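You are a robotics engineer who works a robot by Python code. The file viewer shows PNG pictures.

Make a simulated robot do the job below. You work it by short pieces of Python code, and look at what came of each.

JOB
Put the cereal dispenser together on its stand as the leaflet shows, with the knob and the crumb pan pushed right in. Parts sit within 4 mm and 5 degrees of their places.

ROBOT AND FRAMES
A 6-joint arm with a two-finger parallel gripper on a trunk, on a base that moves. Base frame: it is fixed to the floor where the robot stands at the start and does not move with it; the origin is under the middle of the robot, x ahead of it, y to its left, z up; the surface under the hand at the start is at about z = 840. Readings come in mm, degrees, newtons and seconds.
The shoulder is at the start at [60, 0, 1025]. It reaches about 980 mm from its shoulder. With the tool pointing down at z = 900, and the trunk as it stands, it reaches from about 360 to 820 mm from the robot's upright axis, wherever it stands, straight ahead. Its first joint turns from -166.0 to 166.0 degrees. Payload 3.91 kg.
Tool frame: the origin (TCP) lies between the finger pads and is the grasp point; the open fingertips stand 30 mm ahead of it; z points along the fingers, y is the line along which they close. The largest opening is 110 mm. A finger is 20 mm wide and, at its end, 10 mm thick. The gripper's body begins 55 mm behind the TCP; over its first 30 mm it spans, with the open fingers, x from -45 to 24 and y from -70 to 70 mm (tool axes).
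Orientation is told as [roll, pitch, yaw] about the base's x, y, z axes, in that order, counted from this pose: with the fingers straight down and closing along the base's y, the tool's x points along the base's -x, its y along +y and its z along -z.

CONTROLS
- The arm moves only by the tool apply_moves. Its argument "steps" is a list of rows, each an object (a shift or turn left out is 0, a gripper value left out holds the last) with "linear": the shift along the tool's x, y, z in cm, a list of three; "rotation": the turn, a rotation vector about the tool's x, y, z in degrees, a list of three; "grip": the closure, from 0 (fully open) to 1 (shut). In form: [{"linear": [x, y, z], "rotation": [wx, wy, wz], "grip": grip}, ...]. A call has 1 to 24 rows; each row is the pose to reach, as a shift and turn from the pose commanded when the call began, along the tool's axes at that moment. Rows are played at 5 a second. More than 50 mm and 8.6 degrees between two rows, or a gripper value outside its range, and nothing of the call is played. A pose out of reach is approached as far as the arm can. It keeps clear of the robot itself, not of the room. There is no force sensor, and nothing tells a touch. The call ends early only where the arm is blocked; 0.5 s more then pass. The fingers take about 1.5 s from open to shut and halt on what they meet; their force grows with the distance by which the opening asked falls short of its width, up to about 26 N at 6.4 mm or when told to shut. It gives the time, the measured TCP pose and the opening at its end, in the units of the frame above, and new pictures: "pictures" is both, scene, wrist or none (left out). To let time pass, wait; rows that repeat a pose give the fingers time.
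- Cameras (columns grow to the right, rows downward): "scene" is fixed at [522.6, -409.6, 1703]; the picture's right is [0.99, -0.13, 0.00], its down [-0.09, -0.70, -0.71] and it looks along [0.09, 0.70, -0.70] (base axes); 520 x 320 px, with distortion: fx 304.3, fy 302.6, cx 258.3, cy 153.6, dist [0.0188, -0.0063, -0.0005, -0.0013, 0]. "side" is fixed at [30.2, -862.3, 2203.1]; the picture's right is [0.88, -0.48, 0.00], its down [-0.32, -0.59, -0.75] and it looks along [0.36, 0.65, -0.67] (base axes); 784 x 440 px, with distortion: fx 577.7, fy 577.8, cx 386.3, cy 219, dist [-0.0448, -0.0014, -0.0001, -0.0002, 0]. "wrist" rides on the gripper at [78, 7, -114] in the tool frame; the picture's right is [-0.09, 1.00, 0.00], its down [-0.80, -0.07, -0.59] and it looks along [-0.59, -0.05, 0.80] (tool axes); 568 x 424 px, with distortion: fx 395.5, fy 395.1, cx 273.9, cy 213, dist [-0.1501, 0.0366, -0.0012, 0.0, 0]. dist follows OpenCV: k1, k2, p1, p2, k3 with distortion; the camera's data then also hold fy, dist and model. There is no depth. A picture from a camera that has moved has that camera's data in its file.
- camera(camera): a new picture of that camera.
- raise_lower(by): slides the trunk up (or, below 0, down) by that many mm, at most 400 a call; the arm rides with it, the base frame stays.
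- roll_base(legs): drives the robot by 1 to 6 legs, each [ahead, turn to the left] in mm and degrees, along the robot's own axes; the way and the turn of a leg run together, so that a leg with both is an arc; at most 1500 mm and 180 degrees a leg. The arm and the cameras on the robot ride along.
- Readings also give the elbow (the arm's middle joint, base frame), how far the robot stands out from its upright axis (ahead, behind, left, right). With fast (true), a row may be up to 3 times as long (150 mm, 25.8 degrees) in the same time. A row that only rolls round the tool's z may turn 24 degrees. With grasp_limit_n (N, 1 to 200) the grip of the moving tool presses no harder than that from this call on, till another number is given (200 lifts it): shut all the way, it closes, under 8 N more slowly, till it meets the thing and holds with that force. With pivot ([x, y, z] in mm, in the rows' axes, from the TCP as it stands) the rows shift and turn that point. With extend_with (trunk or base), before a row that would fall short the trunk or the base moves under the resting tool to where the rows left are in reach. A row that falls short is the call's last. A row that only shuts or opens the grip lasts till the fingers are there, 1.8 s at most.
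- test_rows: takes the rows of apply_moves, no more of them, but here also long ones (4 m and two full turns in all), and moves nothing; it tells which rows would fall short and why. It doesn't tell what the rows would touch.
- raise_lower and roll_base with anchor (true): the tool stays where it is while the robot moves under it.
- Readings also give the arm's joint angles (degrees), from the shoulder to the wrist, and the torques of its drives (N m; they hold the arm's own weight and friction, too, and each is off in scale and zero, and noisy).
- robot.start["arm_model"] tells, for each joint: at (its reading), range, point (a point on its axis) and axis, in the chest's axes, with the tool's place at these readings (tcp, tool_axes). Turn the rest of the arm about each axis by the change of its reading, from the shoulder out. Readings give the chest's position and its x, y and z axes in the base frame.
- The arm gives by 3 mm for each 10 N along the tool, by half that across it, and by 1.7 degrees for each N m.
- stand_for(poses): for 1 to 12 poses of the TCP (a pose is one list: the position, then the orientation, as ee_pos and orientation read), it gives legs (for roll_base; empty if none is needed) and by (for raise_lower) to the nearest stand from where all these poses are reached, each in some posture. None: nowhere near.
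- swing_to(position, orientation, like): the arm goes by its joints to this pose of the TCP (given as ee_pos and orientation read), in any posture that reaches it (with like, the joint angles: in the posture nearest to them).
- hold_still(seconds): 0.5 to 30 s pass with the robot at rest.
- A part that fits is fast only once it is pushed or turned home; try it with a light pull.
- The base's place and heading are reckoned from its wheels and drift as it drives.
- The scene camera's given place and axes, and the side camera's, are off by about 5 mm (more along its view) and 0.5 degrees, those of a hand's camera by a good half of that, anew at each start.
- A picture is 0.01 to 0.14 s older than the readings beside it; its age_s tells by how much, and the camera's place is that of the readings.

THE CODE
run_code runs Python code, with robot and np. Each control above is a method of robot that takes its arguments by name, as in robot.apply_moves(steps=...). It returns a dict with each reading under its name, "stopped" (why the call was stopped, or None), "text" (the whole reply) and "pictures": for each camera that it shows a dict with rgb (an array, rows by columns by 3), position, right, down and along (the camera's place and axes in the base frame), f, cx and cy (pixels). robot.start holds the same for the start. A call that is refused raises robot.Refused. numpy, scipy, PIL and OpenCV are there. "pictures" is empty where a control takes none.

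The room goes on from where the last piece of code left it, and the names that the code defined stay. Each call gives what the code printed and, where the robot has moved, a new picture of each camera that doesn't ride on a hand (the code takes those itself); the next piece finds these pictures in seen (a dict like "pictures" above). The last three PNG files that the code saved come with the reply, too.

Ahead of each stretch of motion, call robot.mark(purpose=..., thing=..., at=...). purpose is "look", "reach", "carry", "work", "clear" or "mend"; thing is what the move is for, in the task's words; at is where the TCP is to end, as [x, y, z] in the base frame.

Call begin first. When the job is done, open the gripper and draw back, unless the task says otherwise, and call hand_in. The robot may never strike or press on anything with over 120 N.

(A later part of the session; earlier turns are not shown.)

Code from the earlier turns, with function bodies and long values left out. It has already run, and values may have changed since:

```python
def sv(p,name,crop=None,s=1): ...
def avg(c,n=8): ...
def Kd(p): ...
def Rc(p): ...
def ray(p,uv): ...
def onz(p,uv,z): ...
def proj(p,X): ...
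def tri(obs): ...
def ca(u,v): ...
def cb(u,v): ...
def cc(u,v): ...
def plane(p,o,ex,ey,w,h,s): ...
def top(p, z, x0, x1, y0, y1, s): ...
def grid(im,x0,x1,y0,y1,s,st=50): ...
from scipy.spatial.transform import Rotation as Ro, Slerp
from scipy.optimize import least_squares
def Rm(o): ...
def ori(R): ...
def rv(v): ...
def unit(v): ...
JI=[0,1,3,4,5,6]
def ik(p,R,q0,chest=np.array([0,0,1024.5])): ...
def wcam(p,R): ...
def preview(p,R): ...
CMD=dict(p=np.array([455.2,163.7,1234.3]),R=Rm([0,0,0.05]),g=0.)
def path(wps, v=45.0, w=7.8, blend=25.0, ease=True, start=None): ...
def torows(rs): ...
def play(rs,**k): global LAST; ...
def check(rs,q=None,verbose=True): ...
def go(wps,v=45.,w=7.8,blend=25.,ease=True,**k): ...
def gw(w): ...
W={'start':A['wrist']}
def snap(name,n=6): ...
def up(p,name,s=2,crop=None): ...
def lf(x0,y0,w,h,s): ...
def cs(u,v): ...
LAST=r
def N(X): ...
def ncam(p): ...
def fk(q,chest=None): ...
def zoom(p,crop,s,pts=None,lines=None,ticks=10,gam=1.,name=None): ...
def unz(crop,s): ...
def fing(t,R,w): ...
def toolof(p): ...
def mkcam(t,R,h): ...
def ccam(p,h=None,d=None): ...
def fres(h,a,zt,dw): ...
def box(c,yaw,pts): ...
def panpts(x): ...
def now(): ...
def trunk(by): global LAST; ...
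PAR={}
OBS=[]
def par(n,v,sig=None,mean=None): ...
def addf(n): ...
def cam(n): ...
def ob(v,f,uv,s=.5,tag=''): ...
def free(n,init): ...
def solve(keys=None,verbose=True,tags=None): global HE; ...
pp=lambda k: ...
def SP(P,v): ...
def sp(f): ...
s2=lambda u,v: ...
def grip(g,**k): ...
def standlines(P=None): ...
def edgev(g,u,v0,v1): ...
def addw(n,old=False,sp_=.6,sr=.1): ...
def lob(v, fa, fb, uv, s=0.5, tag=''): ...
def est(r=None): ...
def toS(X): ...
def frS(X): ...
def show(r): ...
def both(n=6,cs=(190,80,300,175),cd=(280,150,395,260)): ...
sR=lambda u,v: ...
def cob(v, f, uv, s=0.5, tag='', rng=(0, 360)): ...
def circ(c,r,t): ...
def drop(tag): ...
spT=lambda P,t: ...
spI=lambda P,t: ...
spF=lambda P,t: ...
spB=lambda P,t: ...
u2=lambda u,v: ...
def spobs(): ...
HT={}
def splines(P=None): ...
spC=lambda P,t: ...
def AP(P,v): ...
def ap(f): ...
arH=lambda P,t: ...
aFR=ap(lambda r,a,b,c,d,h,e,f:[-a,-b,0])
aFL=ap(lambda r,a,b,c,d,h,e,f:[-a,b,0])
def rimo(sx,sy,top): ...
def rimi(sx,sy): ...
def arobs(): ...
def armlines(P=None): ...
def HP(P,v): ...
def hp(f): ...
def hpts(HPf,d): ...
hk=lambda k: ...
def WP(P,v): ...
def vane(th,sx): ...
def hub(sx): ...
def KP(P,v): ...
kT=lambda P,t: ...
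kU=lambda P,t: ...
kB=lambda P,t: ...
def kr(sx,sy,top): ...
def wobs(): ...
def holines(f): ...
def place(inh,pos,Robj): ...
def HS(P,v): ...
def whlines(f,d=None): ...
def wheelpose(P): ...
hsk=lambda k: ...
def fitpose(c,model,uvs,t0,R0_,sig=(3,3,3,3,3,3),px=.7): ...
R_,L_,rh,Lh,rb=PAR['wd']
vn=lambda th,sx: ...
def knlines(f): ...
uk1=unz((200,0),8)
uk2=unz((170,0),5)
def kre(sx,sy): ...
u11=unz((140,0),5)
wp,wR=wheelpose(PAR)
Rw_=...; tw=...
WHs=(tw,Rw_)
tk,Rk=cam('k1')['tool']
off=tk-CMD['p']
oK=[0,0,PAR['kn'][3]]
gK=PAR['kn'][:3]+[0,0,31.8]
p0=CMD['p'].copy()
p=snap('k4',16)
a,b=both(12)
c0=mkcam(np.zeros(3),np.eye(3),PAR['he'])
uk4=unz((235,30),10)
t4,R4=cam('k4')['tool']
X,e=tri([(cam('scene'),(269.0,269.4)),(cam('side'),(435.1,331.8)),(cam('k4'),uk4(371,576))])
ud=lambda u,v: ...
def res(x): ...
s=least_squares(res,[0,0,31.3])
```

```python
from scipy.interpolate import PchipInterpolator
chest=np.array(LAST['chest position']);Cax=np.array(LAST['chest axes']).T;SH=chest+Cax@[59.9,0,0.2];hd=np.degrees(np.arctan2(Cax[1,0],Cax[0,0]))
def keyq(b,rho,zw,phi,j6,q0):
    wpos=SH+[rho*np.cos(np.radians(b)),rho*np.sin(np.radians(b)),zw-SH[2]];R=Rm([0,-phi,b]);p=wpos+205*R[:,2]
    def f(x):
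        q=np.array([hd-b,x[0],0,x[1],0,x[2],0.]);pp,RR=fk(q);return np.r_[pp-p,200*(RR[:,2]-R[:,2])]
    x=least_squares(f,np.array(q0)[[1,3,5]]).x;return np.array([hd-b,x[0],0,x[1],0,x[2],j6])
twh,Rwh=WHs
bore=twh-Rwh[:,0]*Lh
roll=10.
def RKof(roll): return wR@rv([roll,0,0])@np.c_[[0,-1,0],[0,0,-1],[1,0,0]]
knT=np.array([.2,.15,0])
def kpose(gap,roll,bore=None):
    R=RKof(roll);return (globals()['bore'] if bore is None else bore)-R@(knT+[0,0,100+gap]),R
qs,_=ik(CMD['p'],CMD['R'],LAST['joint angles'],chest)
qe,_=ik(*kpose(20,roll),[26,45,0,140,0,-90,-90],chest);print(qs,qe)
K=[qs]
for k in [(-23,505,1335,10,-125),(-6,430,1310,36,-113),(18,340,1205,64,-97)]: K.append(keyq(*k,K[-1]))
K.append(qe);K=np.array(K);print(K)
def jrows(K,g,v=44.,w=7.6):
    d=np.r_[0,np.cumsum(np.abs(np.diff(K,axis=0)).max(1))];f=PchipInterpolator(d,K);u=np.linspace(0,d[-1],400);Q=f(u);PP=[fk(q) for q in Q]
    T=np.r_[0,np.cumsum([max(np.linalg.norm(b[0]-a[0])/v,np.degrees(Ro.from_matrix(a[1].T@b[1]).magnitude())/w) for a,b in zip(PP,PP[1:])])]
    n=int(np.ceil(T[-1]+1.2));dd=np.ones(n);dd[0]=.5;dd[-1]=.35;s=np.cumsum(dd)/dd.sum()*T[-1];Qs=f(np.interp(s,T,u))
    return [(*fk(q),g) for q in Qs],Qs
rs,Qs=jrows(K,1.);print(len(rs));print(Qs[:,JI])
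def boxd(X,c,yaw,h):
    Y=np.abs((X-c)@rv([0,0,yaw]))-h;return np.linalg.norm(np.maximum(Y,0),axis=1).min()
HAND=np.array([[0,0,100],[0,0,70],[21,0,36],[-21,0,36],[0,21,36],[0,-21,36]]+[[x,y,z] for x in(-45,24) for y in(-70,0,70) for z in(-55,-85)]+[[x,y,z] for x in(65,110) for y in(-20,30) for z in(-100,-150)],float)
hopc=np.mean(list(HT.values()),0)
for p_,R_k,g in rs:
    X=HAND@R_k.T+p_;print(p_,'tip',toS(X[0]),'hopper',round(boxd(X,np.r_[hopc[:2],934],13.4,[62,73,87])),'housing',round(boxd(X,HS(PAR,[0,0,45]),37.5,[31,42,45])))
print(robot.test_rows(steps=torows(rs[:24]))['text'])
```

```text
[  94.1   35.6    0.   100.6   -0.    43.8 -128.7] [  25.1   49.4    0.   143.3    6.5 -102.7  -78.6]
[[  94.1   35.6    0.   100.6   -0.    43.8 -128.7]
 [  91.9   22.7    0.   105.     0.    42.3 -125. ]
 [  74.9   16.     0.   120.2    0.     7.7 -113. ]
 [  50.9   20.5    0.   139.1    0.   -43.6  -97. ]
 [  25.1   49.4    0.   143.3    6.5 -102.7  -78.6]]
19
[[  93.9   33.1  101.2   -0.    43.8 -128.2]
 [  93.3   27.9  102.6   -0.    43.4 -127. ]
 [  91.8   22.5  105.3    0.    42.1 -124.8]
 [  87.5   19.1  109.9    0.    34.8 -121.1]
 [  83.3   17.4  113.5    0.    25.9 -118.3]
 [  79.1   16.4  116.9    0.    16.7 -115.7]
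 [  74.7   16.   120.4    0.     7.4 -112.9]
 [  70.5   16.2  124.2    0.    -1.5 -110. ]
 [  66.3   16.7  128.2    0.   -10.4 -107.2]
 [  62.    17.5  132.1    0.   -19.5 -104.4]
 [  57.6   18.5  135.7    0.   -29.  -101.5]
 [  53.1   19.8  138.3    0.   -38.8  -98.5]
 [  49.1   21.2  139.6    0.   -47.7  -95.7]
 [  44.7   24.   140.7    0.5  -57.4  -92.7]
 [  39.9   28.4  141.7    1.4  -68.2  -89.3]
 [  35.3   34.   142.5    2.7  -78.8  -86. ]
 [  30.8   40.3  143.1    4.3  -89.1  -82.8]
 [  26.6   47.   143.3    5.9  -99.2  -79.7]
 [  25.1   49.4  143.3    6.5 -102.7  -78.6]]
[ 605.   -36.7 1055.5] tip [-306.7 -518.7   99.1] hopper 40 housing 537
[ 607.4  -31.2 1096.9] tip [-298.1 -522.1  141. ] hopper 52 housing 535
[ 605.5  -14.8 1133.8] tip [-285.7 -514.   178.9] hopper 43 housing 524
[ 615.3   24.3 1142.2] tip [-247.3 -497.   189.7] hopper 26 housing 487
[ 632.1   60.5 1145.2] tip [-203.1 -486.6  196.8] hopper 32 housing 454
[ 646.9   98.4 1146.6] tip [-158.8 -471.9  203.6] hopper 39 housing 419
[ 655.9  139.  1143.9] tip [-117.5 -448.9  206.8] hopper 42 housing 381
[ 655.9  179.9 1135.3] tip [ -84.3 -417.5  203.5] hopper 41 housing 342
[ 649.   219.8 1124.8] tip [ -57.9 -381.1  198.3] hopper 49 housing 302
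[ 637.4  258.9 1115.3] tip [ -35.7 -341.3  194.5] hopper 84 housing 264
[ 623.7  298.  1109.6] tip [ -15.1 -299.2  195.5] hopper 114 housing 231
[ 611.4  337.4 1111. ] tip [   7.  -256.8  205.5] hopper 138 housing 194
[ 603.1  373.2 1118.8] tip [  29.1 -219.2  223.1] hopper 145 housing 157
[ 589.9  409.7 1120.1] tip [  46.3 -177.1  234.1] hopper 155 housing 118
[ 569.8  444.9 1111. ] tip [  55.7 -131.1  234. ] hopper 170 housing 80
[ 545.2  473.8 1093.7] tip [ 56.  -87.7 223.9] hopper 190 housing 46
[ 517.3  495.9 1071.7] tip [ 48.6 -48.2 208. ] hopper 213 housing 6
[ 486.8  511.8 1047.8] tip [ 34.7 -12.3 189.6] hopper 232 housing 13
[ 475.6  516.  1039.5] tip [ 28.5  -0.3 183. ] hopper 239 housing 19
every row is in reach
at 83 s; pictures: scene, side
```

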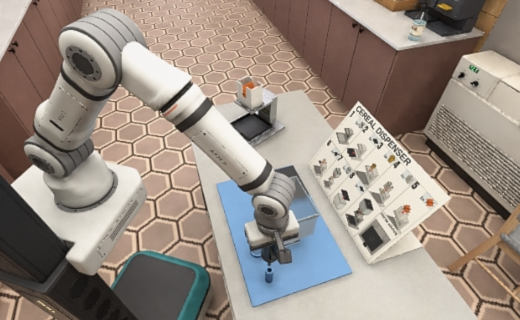

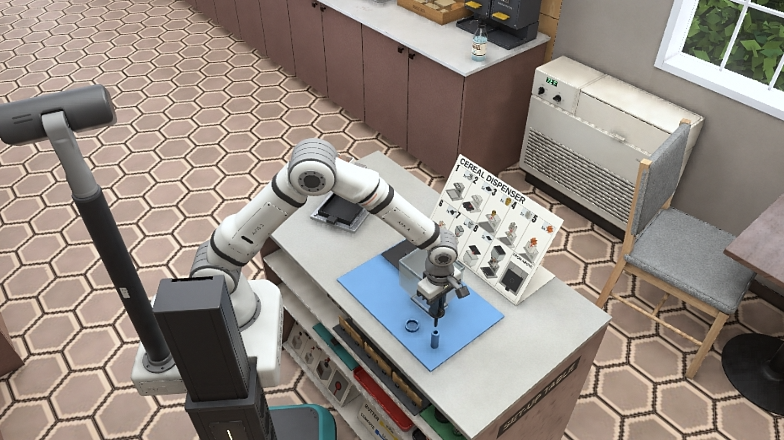

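```python
best=None
for ph in [33,35,37,39]:
    K=[qs]
    for k in [(-23,505,1345,10,-125),(-6,425,1325,ph,-113),(17,325,1215,58,-99),(33,288,1110,76,-87)]: K.append(keyq(*k,K[-1]))
    K.append(qe);K=np.array(K);rs_,Qs_=jrows(K,1.);m=np.abs(Qs_[:,5]).min()
    if best is None or m>best[0]: best=(m,rs_,Qs_)
m,rs,Qs=best;print(m,len(rs));print(Qs[:,JI])
for p_,R_k,g in rs:
    X=HAND@R_k.T+p_;print(p_,'tip',toS(X[0]),'hopper',round(boxd(X,np.r_[hopc[:2],934],13.4,[62,73,87])),'housing',round(boxd(X,HS(PAR,[0,0,45]),37.5,[31,42,45])),'plate',round(boxd(X,AP(PAR,[0,0,0]),37.8,[39,52,8])))
print(robot.test_rows(steps=torows(rs[:24]))['text'])
```

```text
3.778548181294747 19
[[  93.9   33.2  101.    -0.    43.8 -128.2]
 [  93.4   28.2  102.1   -0.    43.8 -127.2]
 [  92.3   23.   103.8   -0.    43.7 -125.6]
 [  88.7   18.6  108.     0.    39.4 -122. ]
 [  84.4   16.2  112.     0.    30.9 -119. ]
 [  80.1   14.7  115.7    0.    21.6 -116.3]
 [  75.6   14.   119.5    0.    12.3 -113.5]
 [  71.4   14.1  123.6    0.     3.8 -110.8]
 [  67.3   14.5  127.9    0.    -4.5 -108.3]
 [  63.1   15.   132.3    0.   -12.9 -105.9]
 [  58.8   15.9  136.5    0.   -21.9 -103.3]
 [  54.1   17.   140.2    0.   -32.  -100.4]
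 [  49.8   18.6  142.3    0.   -42.1  -97.5]
 [  45.2   22.9  144.4    0.   -53.7  -94.2]
 [  41.    28.7  145.8    0.   -65.1  -90.9]
 [  36.5   34.8  146.5    0.   -76.6  -87.4]
 [  31.8   40.6  145.9    1.4  -87.7  -83.8]
 [  26.8   47.1  144.1    5.1  -98.9  -79.9]
 [  25.1   49.4  143.3    6.5 -102.7  -78.6]]
[ 605.9  -37.6 1055.5] tip [-306.5 -520.1   99.2] hopper 41 housing 538 plate 536
[ 608.9  -33.4 1097.2] tip [-298.4 -524.6  141.3] hopper 53 housing 537 plate 542
[ 607.5  -21.4 1137.3] tip [-288.9 -519.7  182.2] hopper 50 housing 531 plate 543
[ 609.1   14.5 1155.2] tip [-260.6 -498.2  201.8] hopper 40 housing 500 plate 517
[ 624.4   52.1 1160.6] tip [-217.  -486.2  210.8] hopper 46 housing 466 plate 486
[ 638.6   90.2 1162.2] tip [-173.1 -471.4  217.4] hopper 53 housing 431 plate 453
[ 647.4  131.  1158.7] tip [-131.9 -448.6  219.5] hopper 55 housing 393 plate 415
[ 646.3  171.3 1147. ] tip [-100.6 -417.   212.2] hopper 48 housing 352 plate 375
[ 637.6  209.9 1132.9] tip [ -77.1 -380.5  202.3] hopper 44 housing 312 plate 335
[ 623.8  247.2 1119.2] tip [ -58.7 -340.9  192.8] hopper 72 housing 274 plate 292
[ 607.   284.1 1108.3] tip [ -42.6 -298.9  187. ] hopper 113 housing 239 plate 251
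[ 590.7  322.5 1104.2] tip [ -24.  -255.2  190.2] hopper 139 housing 207 plate 211
[ 580.2  358.4 1107.7] tip [  -2.6 -216.5  202.9] hopper 148 housing 168 plate 179
[ 563.4  394.2 1096.7] tip [  12.1 -172.2  200.4] hopper 149 housing 130 plate 137
[ 542.5  425.2 1077.4] tip [  18.6 -128.7  187.8] hopper 158 housing 91 plate 92
[ 519.4  456.2 1061.6] tip [ 22.7 -83.  179.8] hopper 179 housing 48 plate 52
[ 499.5  484.9 1052.9] tip [ 27.1 -42.6 181.1] hopper 208 housing 21 plate 42
[ 482.2  508.5 1043.1] tip [ 29.1 -11.1 182.6] hopper 231 housing 19 plate 43
[ 475.6  516.  1039.5] tip [ 28.5  -0.3 183. ] hopper 239 housing 19 plate 43
every row is in reach
at 83 s; pictures: scene, side
```

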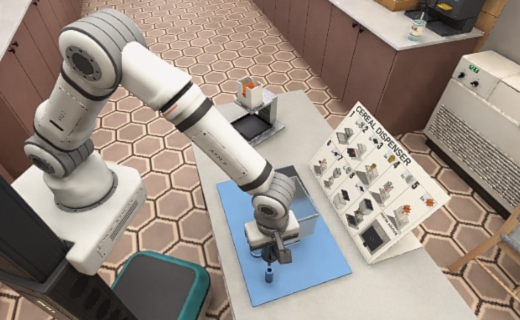

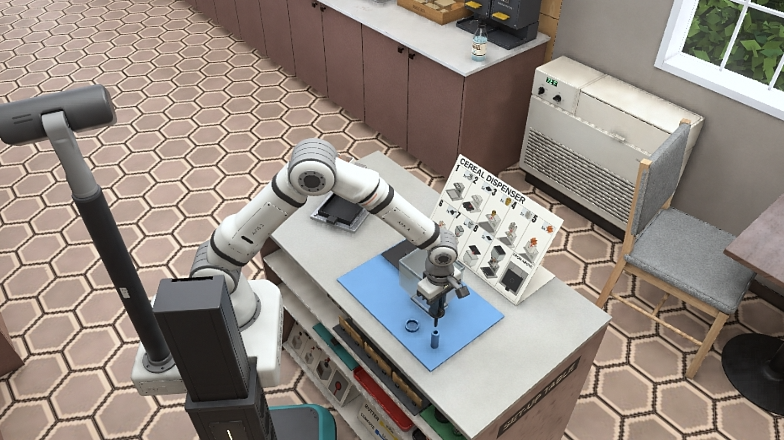

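```python
best=None
for ph in [33,34,35,36,37,38,39]:
    K=[qs]
    for k in [(-23,505,1345,10,-125),(-6,425,1325,ph,-113),(17,330,1215,58,-99),(33,298,1110,74.5,-87)]: K.append(keyq(*k,K[-1]))
    K.append(qe);K=np.array(K);rs_,Qs_=jrows(K,1.);m=np.abs(Qs_[:,5]).min()
    if best is None or m>best[0]: best=(m,rs_,Qs_)
m,rs,Qs=best
cl=min(boxd(HAND@R_k.T+p_,HS(PAR,[0,0,45]),37.5,[31,42,45]) for p_,R_k,g in rs);print(m,len(rs),Qs[:,3].max(),cl)
tx=robot.test_rows(steps=torows(rs))['text'];print(tx)
if cl>14 and 'every row' in tx:
    play(rs)
    p=snap('k5',16);addw('k5')
    zoom(cam('k5'),(0,0,568,300),2,ticks=50,name='a.png',lines=holines(lambda v:HS(PAR,v))+armlines()[1:3]);zoom(cam('k5'),(225,45,325,130),10,gam=.8,name='b.png')
```

```text
4.1439041860301575 19 144.9202295926031 13.871905767929
every row is in reach
at 83 s; pictures: scene, side
```

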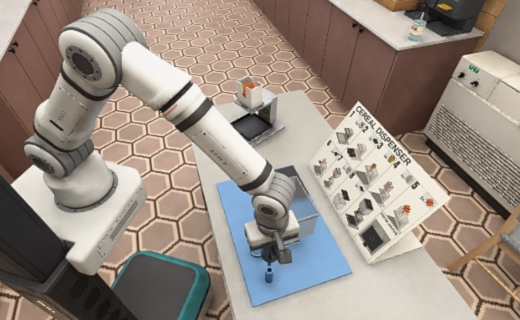

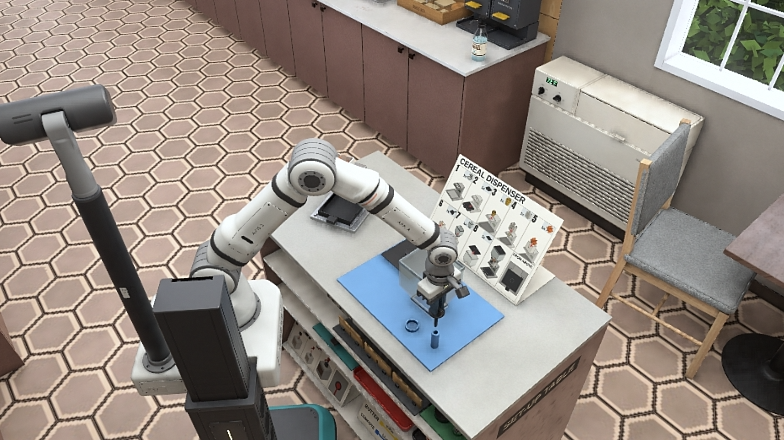

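```python
best=None
for ph in [33,34,35,36,37,38,39]:
    K=[qs]
    for k in [(-23,505,1345,10,-125),(-6,425,1325,ph,-113),(17,328,1215,58,-99),(33,293,1110,74.5,-87)]: K.append(keyq(*k,K[-1]))
    K.append(qe);K=np.array(K);rs_,Qs_=jrows(K,1.);m=np.abs(Qs_[:,5]).min()
    if best is None or m>best[0]: best=(m,rs_,Qs_)
m,rs,Qs=best
cl=min(boxd(HAND@R_k.T+p_,HS(PAR,[0,0,45]),37.5,[31,42,45]) for p_,R_k,g in rs);print(m,len(rs),Qs[:,3].max(),cl)
tx=robot.test_rows(steps=torows(rs))['text'];print(tx)
if cl>15 and 'every row' in tx:
    play(rs)
    p=snap('k5',16);addw('k5')
    zoom(cam('k5'),(0,0,568,300),2,ticks=50,name='a.png',lines=holines(lambda v:HS(PAR,v))+armlines()[1:3]);zoom(cam('k5'),(225,45,325,130),10,gam=.8,name='b.png')
```

```text
4.084327270848378 19 145.7084120882795 17.613983276787785
every row is in reach
t 87.7 pos [ 474.9  517.  1039.1] S [-71.5   1.5 182.7] ori [-89.88, -10.15, 127.58] w 10.9 err [-0.7  1.  -0.4] [0.05, 0.18, 0.1] stopped None
  q [25.2, 49.5, 0.0, 143.2, 6.3, -102.6, -78.5] tau [-1.1, -20.65, 0.18, -0.29, 0.08, -1.2, 0.05] chest z 1177.1
at 88 s; pictures: scene, side, a.png, b.png
```

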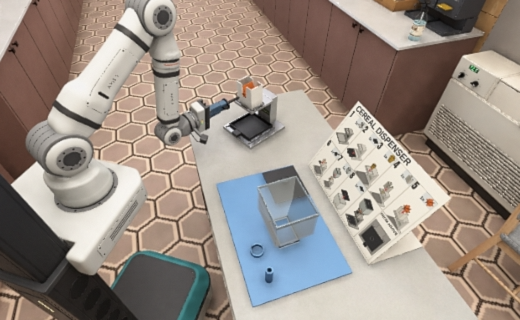

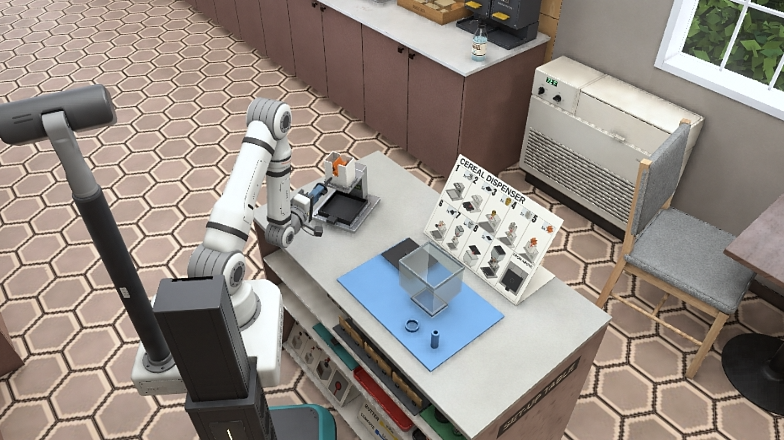

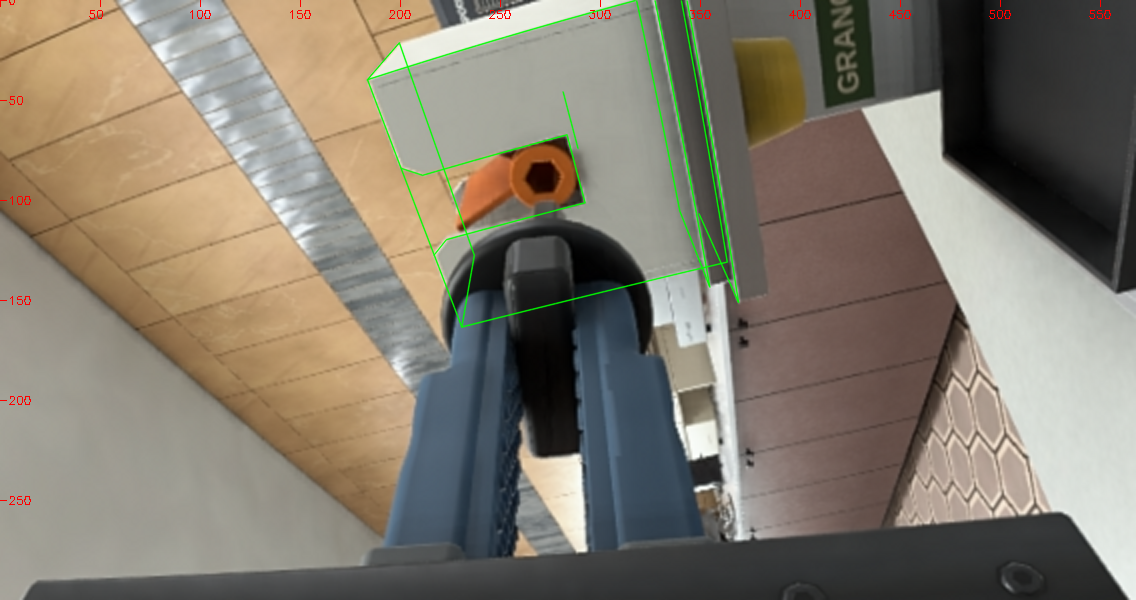

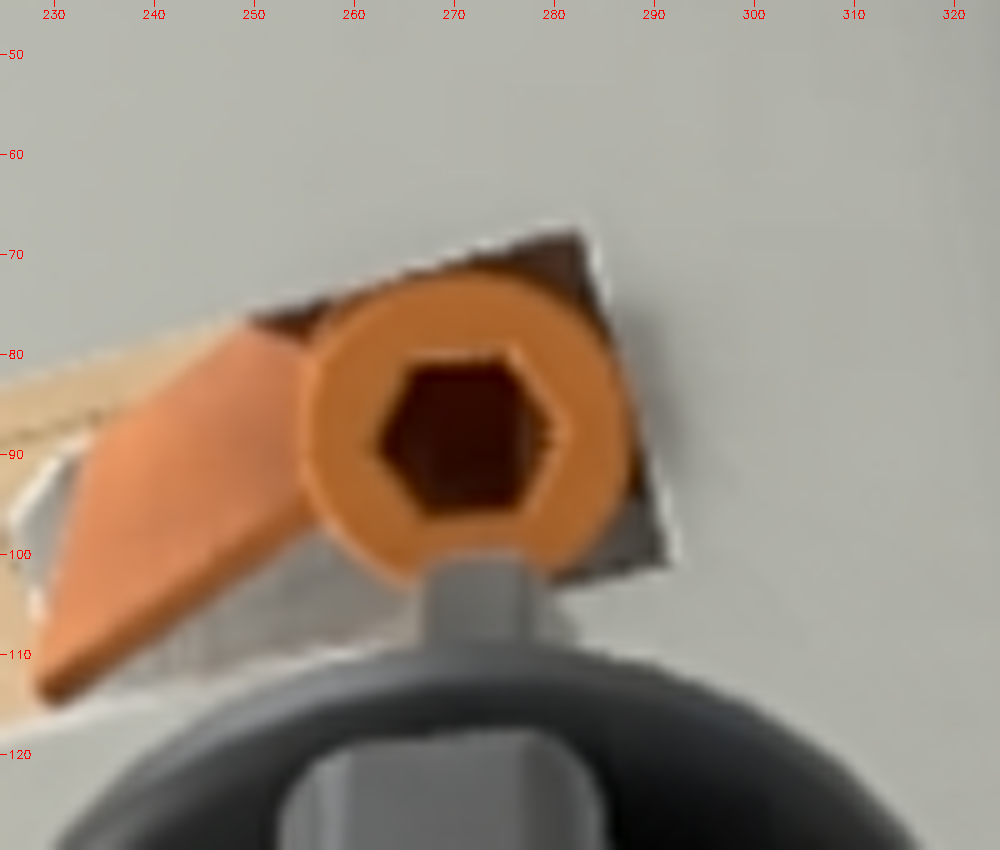

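```python
ub5=unz((225,45),10)
zoom(cam('k5'),(175,0,385,175),6,name='a.png')
ob('k5',hsk('sNR'),ub5(582,228),.5,'hs:s');ob('k5',hsk('sNL'),ub5(670,566),.5,'hs:s')
c=cam('k5');t5,R5=c['tool']
def borefit(c,uvs,plane_pt,n):
    Q=[]
    for uv in uvs:
        v=ray(c,uv);Q.append(c['position']+v*((plane_pt-c['position'])@n)/(v@n))
    t,R=c['tool'];Q=(np.array(Q)-t)@R;m=Q.mean(0);D=Q-m
    a=np.degrees(np.arctan2(D[:,1],D[:,0]));print('bore in tool',m,'r',np.hypot(D[:,0],D[:,1]),'angles',a,'roll err',np.mean((a%60)-30).round(1));return m
bv=[ub5(*x) for x in [(376,440),(415,358),(510,353),(560,430),(522,513),(425,518)]]
m=borefit(c,bv,bore,wR[:,0])
```

```text
bore in tool [  1.6  -0.6 119.9] r [5.5 5.7 5.6 5.5 5.8 5.7] angles [ -87.3  -27.9   31.5   91.6  151.3 -147.8] roll err 1.9
at 88 s; pictures: a.png
```

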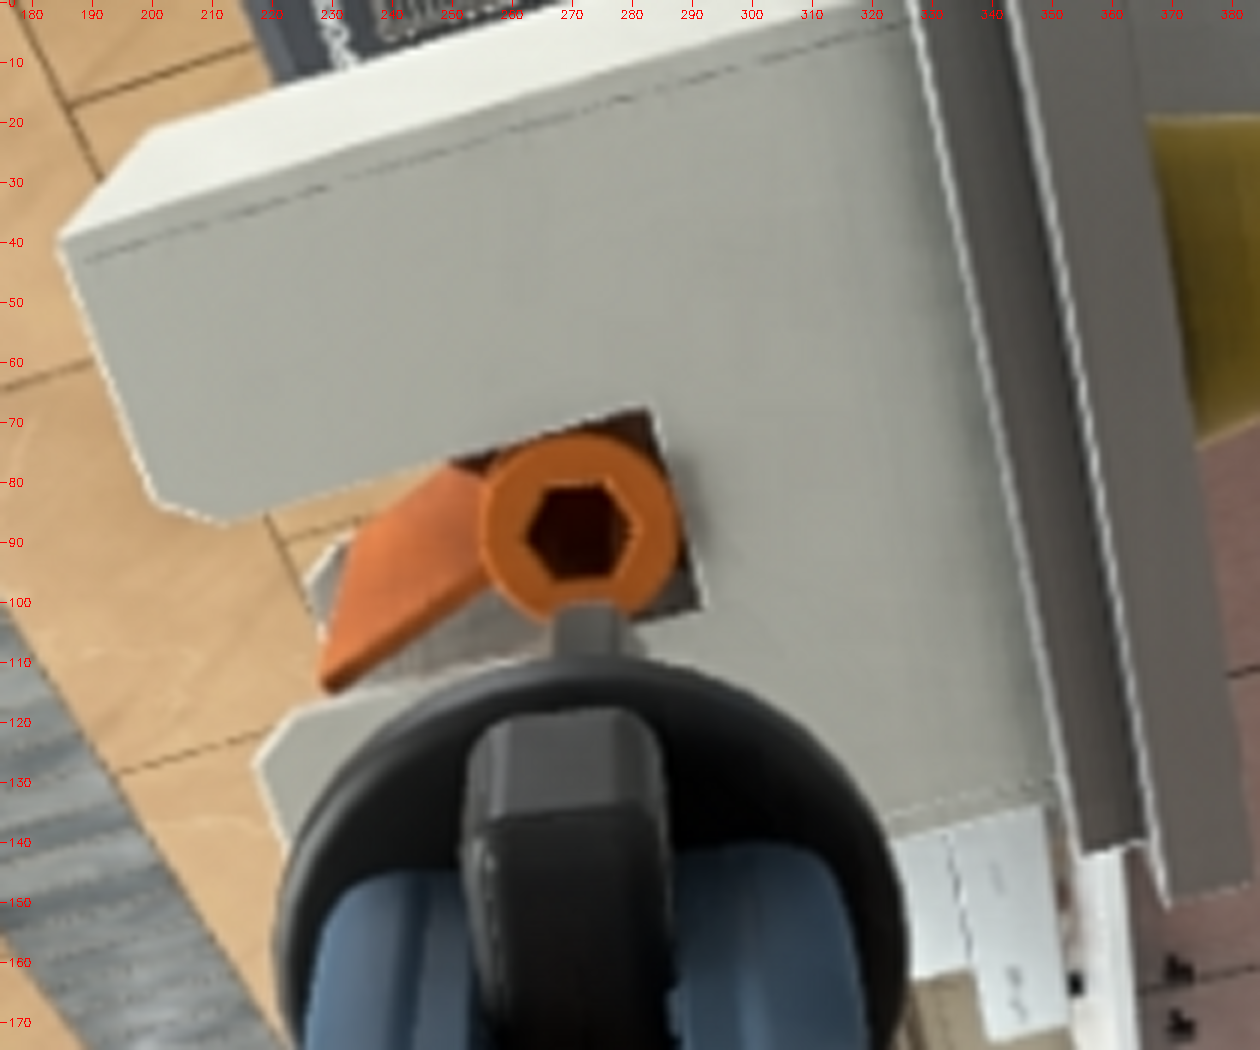

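```python
ua5=unz((175,0),6)
for k,uv in dict(NR=(56,238),FR=(152,130),cNR=(156,503),dNR=(222,526),cNL=(254,765),dNL=(296,708)).items(): ob('k5',hsk(k),ua5(*uv),.6,'hs:'+k)
ob('k5',aFL,ua5(1168,908),.7,'ar2:p');ob('k5',rimo(-1,1,1),ua5(1079,857),.7,'ar2:p');ob('k5',rimo(-1,1,0),ua5(1147,840),.7,'ar2:p')
lob('k5',hsk('NL'),hsk('NLb'),[ua5(890,839),ua5(1040,805)],.6,'hs:l');lob('k5',aFR,aFL,[ua5(1012,20)],.6,'ar2:l');lob('k5',rimo(-1,1,1),rimo(-1,-1,1),[ua5(913,20)],.6,'ar2:l')
solve(verbose=False)
for k in ['he','st','ar','hs','hd','v_k5']: print(k,PAR[k].round(2).tolist())
wp,wR=wheelpose(PAR)
twh,Rwh=fitpose(cam('w8'),[vn(60,-1),vn(60,1),vn(120,1),vn(0,1),vn(180,1),[-Lh,0,0]],[u11(*x) for x in [(760,395),(789,848),(467,840),(978,688),(378,682),(617,187)]],wp,wR,sig=(3,1.5,.3,15,.3,1.5))
bore=twh-Rwh[:,0]*Lh
c=cam('k5');t5,R5=c['tool'];m=borefit(c,bv,bore,wR[:,0]);print('predicted',(bore-t5)@R5,'axle in tool',(Rwh[:,0]@R5*57.3).round(2))
print(tri([(c,np.mean(bv,0)),(cam('w8'),u11(617,187))])[0]@R5-t5@R5)
c0=mkcam(np.zeros(3),np.eye(3),PAR['he'])
for uv in [ub5(422,560),ub5(530,553)]:
    v=ray(c0,uv);print('tip edge',c0['position']+v*(4.7-c0['position'][0])/v[0])
```

```text
he [0.87, -0.09, 3.22, -0.04, -0.02, -0.31]
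st [532.24, 559.67, 856.68, 37.82]
ar [78.65, -0.12, 133.5, 19.06, 38.63, 51.64, 33.34, 46.69, 7.68, 30.39, 42.63]
hs [0.15, 0.07, 0.14, -0.32]
hd [28.94, 41.72, 89.39, 2.9, 10.76, 10.6, 39.55, 39.4, 14.66, 5.8]
v_k5 [-0.2, -0.41, 0.21, 0.04, -0.01, -0.02]
fit [0.49, -0.59, -0.1, 9.97, -0.12, 0.17] +- [0.2 0.2 0.3 0.4 0.2 0.3] res 1.23
bore in tool [  1.3  -0.7 120.3] r [5.5 5.7 5.6 5.5 5.8 5.7] angles [ -87.3  -27.9   31.5   91.6  151.3 -147.8] roll err 1.9
predicted [  1.2  -0.8 120.3] axle in tool [-0.1 -0.2 57.3]
[  1.2  -0.7 120.3]
tip edge [ 4.7 -2.7 90.7]
tip edge [ 4.7  3.  90.3]
at 88 s; pictures: none, as the robot has not moved
```

```python
RKc=CMD['R']@rv([0,0,1.9]);pK=CMD['p']+CMD['R']@[.95,-.85,0];zK=wR[:,0]
dz=zK-R5[:,2];print(dz*57.3)
robot.mark(purpose='work',thing='knob',at=(pK+zK*85).tolist())
play([(pK+zK*d_,RKc,1.) for d_ in [3,9,15,19,22]])
p=snap('k6',12);addw('k6')
zoom(cam('k6'),(225,55,325,140),10,gam=.8,name='b.png')
a,b=both(8);sv(np.hstack([zoom(a,(215,70,275,125),9,gam=.8),zoom(b,(305,145,365,200),9,gam=.8)]),'c.png')
```

```text
[ 0.1 -0.1  0.1]
t 89.1 pos [ 493.5  528.2 1038.7] S [-49.9  -1.1 182.1] ori [-89.8, -11.87, 127.52] w 10.9 err [-0.2 -0.4 -1.4] [-0.14, 0.14, 0.06] stopped None
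  q [26.0, 49.1, 0.0, 140.0, 5.4, -98.9, -77.2] tau [-0.12, -21.16, -0.04, -0.75, -0.06, -1.07, -0.01] chest z 1177.1
at 89 s; pictures: scene, side, b.png, c.png
```

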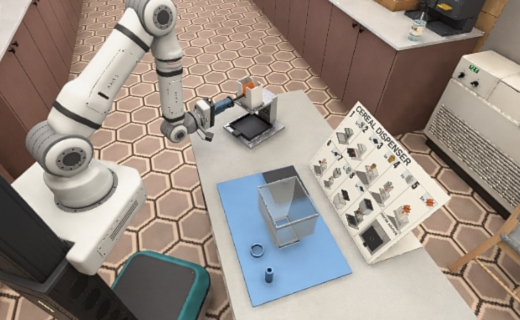

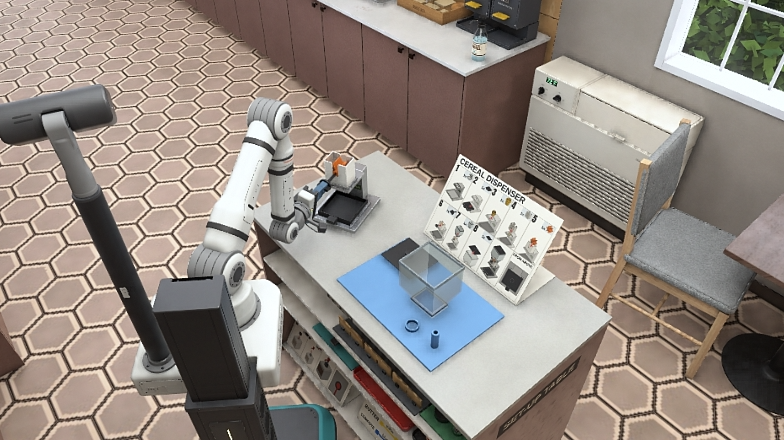

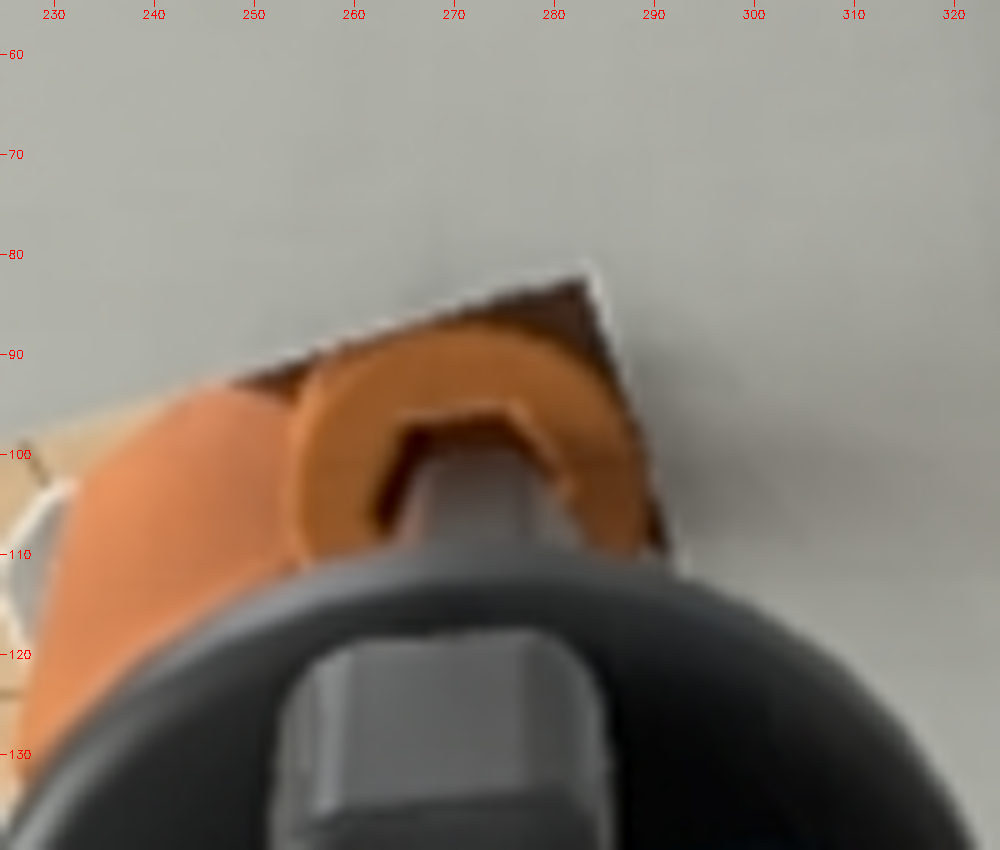

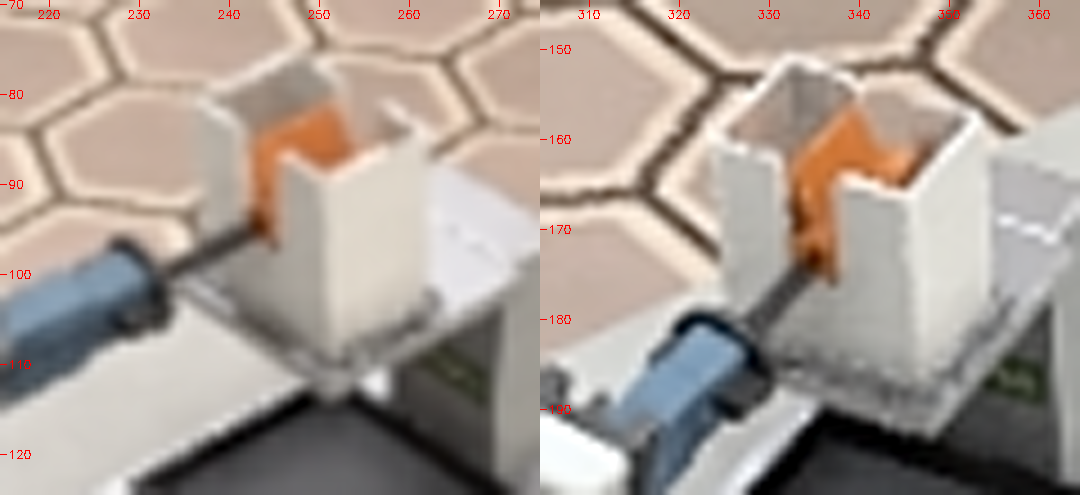

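```python
ub6=unz((225,55),10);c=cam('k6');t6,R6=c['tool']
Q=[]
for uv in [(366,520),(402,418),(513,408),(568,490)]:
    v=ray(c,ub6(*uv));Q.append(c['position']+v*((bore-c['position'])@zK)/(v@zK))
Q=(np.array(Q)-t6)@R6;print(Q)
an=np.radians([-90,-30,30,90]);cen=(Q[:,:2]-5.65*np.c_[np.cos(an),np.sin(an)]).mean(0);print(cen)
e=np.r_[cen-[.3,.15],0];pK=pK+R6@e;print('shift',R6@e)
play([(pK+zK*d_,RKc,1.) for d_ in [23,26,29,32,36,42,50]])
p=snap('k7',10);addw('k7')
zoom(cam('k7'),(150,0,420,240),4,ticks=20,name='a.png',lines=holines(lambda v:HS(PAR,v))+armlines()[1:3])
a,b=both(8);sv(np.hstack([zoom(a,(215,70,275,125),9,gam=.8),zoom(b,(305,145,365,200),9,gam=.8)]),'c.png')
```

```text
[[-1.3 -6.5 98.3]
 [ 4.4 -4.  98.3]
 [ 4.4  2.1 98.3]
 [-0.6  4.7 98.3]]
[-0.7 -0.9]
shift [-0.5  0.6  1.2]
t 90.9 pos [ 515.8  546.2 1041.6] S [-21.3  -0.6 184.9] ori [-89.8, -11.92, 127.56] w 10.9 err [ 0.3 -0.   0.2] [-0.11, 0.17, 0.1] stopped None
  q [26.3, 48.4, 0.0, 135.9, 5.0, -94.1, -77.7] tau [-0.62, -22.72, 0.12, -0.82, 0.06, -1.27, 0.04] chest z 1177.1
at 91 s; pictures: scene, side, a.png, c.png
```

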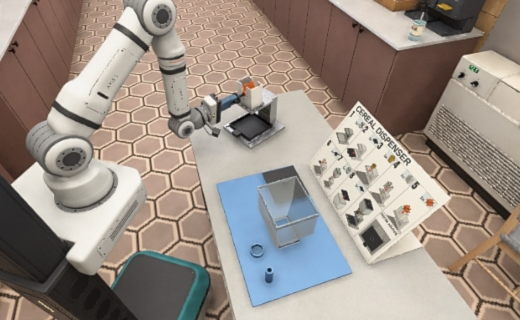

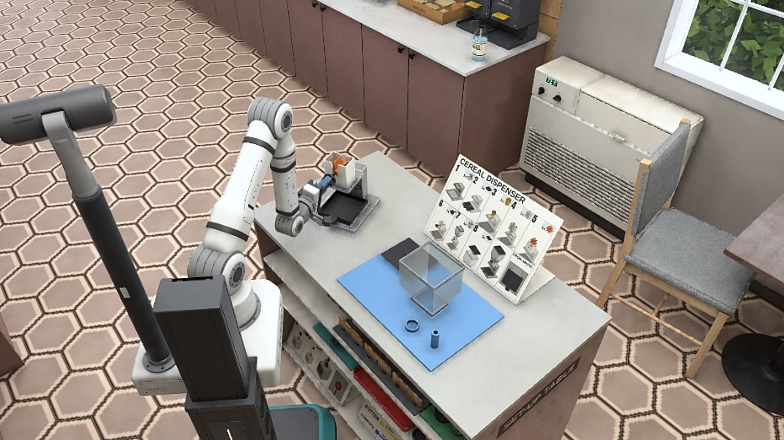

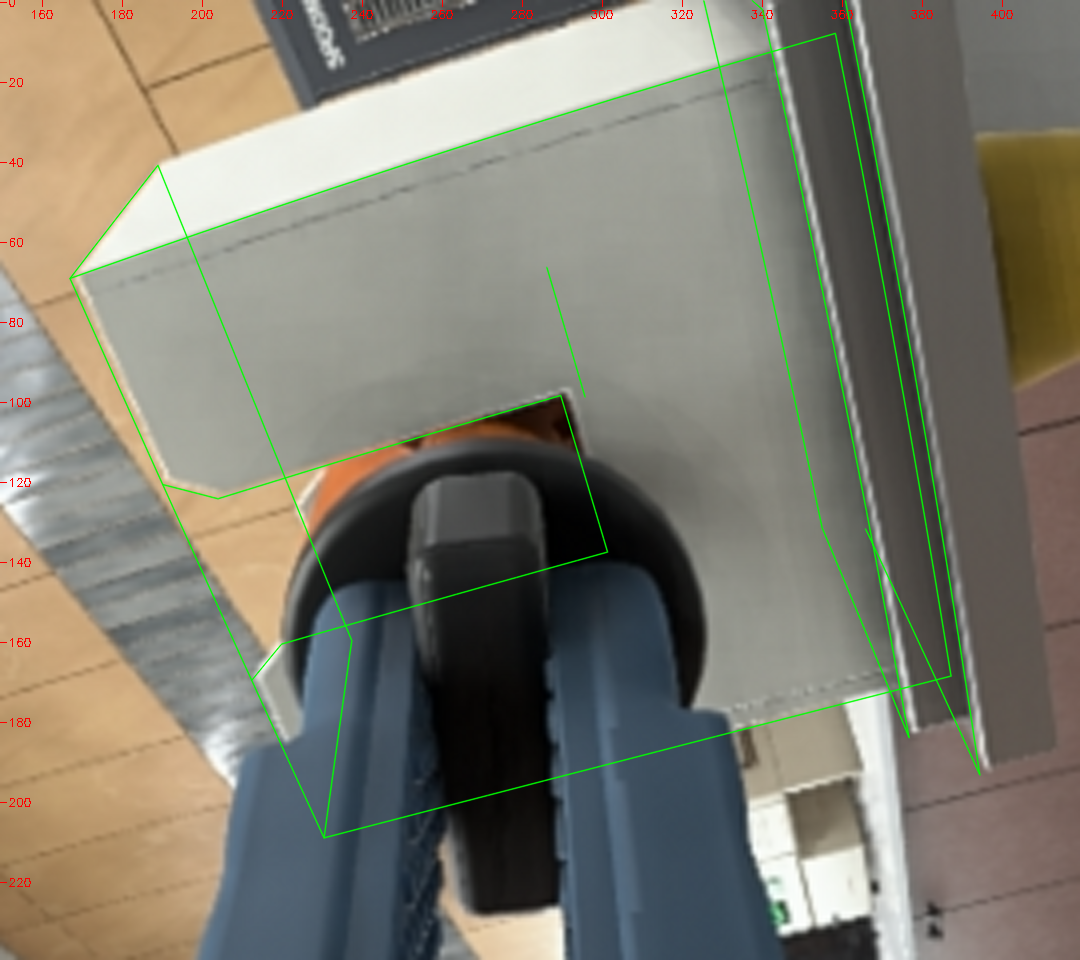

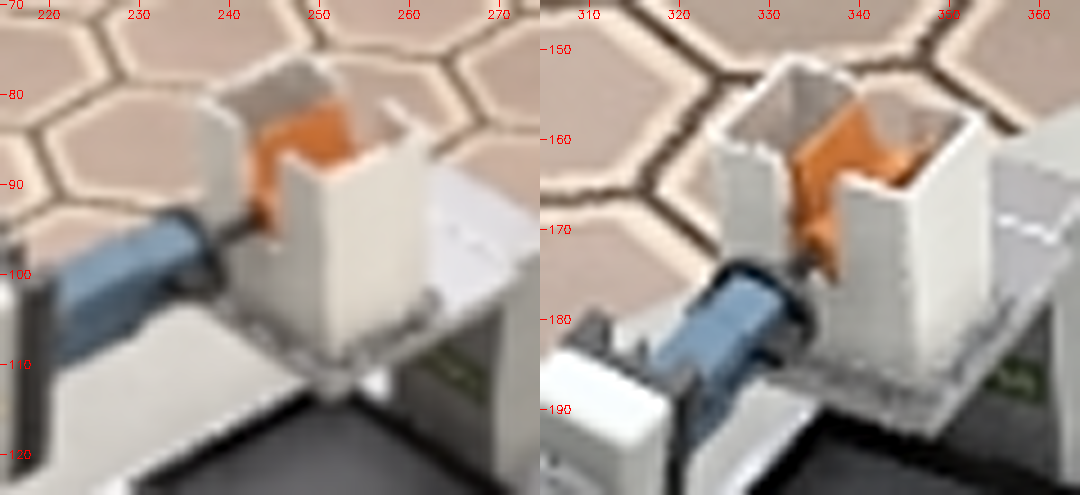

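```python
pK=pK+[0,0,-1.9]
rows=[]
for d_,ro in [(52,11.9),(57,10),(63,7),(69,4),(75,1.5),(79,0),(81.5,0)]: rows.append((pK+zK*d_,RKc@rv([0,0,ro-11.9]),1.))
play(rows)
p=snap('k8',12);addw('k8')
zoom(cam('k8'),(150,0,450,270),4,ticks=20,name='a.png',lines=holines(lambda v:HS(PAR,v))+armlines()[1:3]);zoom(cam('k8'),(150,0,450,270),4,ticks=20,name='b.png',gam=.8)
a,b=both(8);sv(np.hstack([zoom(a,(215,70,275,125),9,gam=.8),zoom(b,(305,145,365,200),9,gam=.8)]),'c.png')
```

```text
t 92.6 pos [ 541.   565.  1039.5] S [ 10.2  -1.2 182.8] ori [-90.08, 0.05, 127.63] w 10.9 err [ 0.6 -0.4 -0. ] [0.01, -0.09, 0.13] stopped None
  q [26.8, 49.4, 0.0, 130.6, 4.5, -90.1, -90.1] tau [-0.07, -22.39, -0.3, -1.63, -0.06, -0.97, 0.04] chest z 1177.1
at 93 s; pictures: scene, side, a.png, b.png, c.png
```

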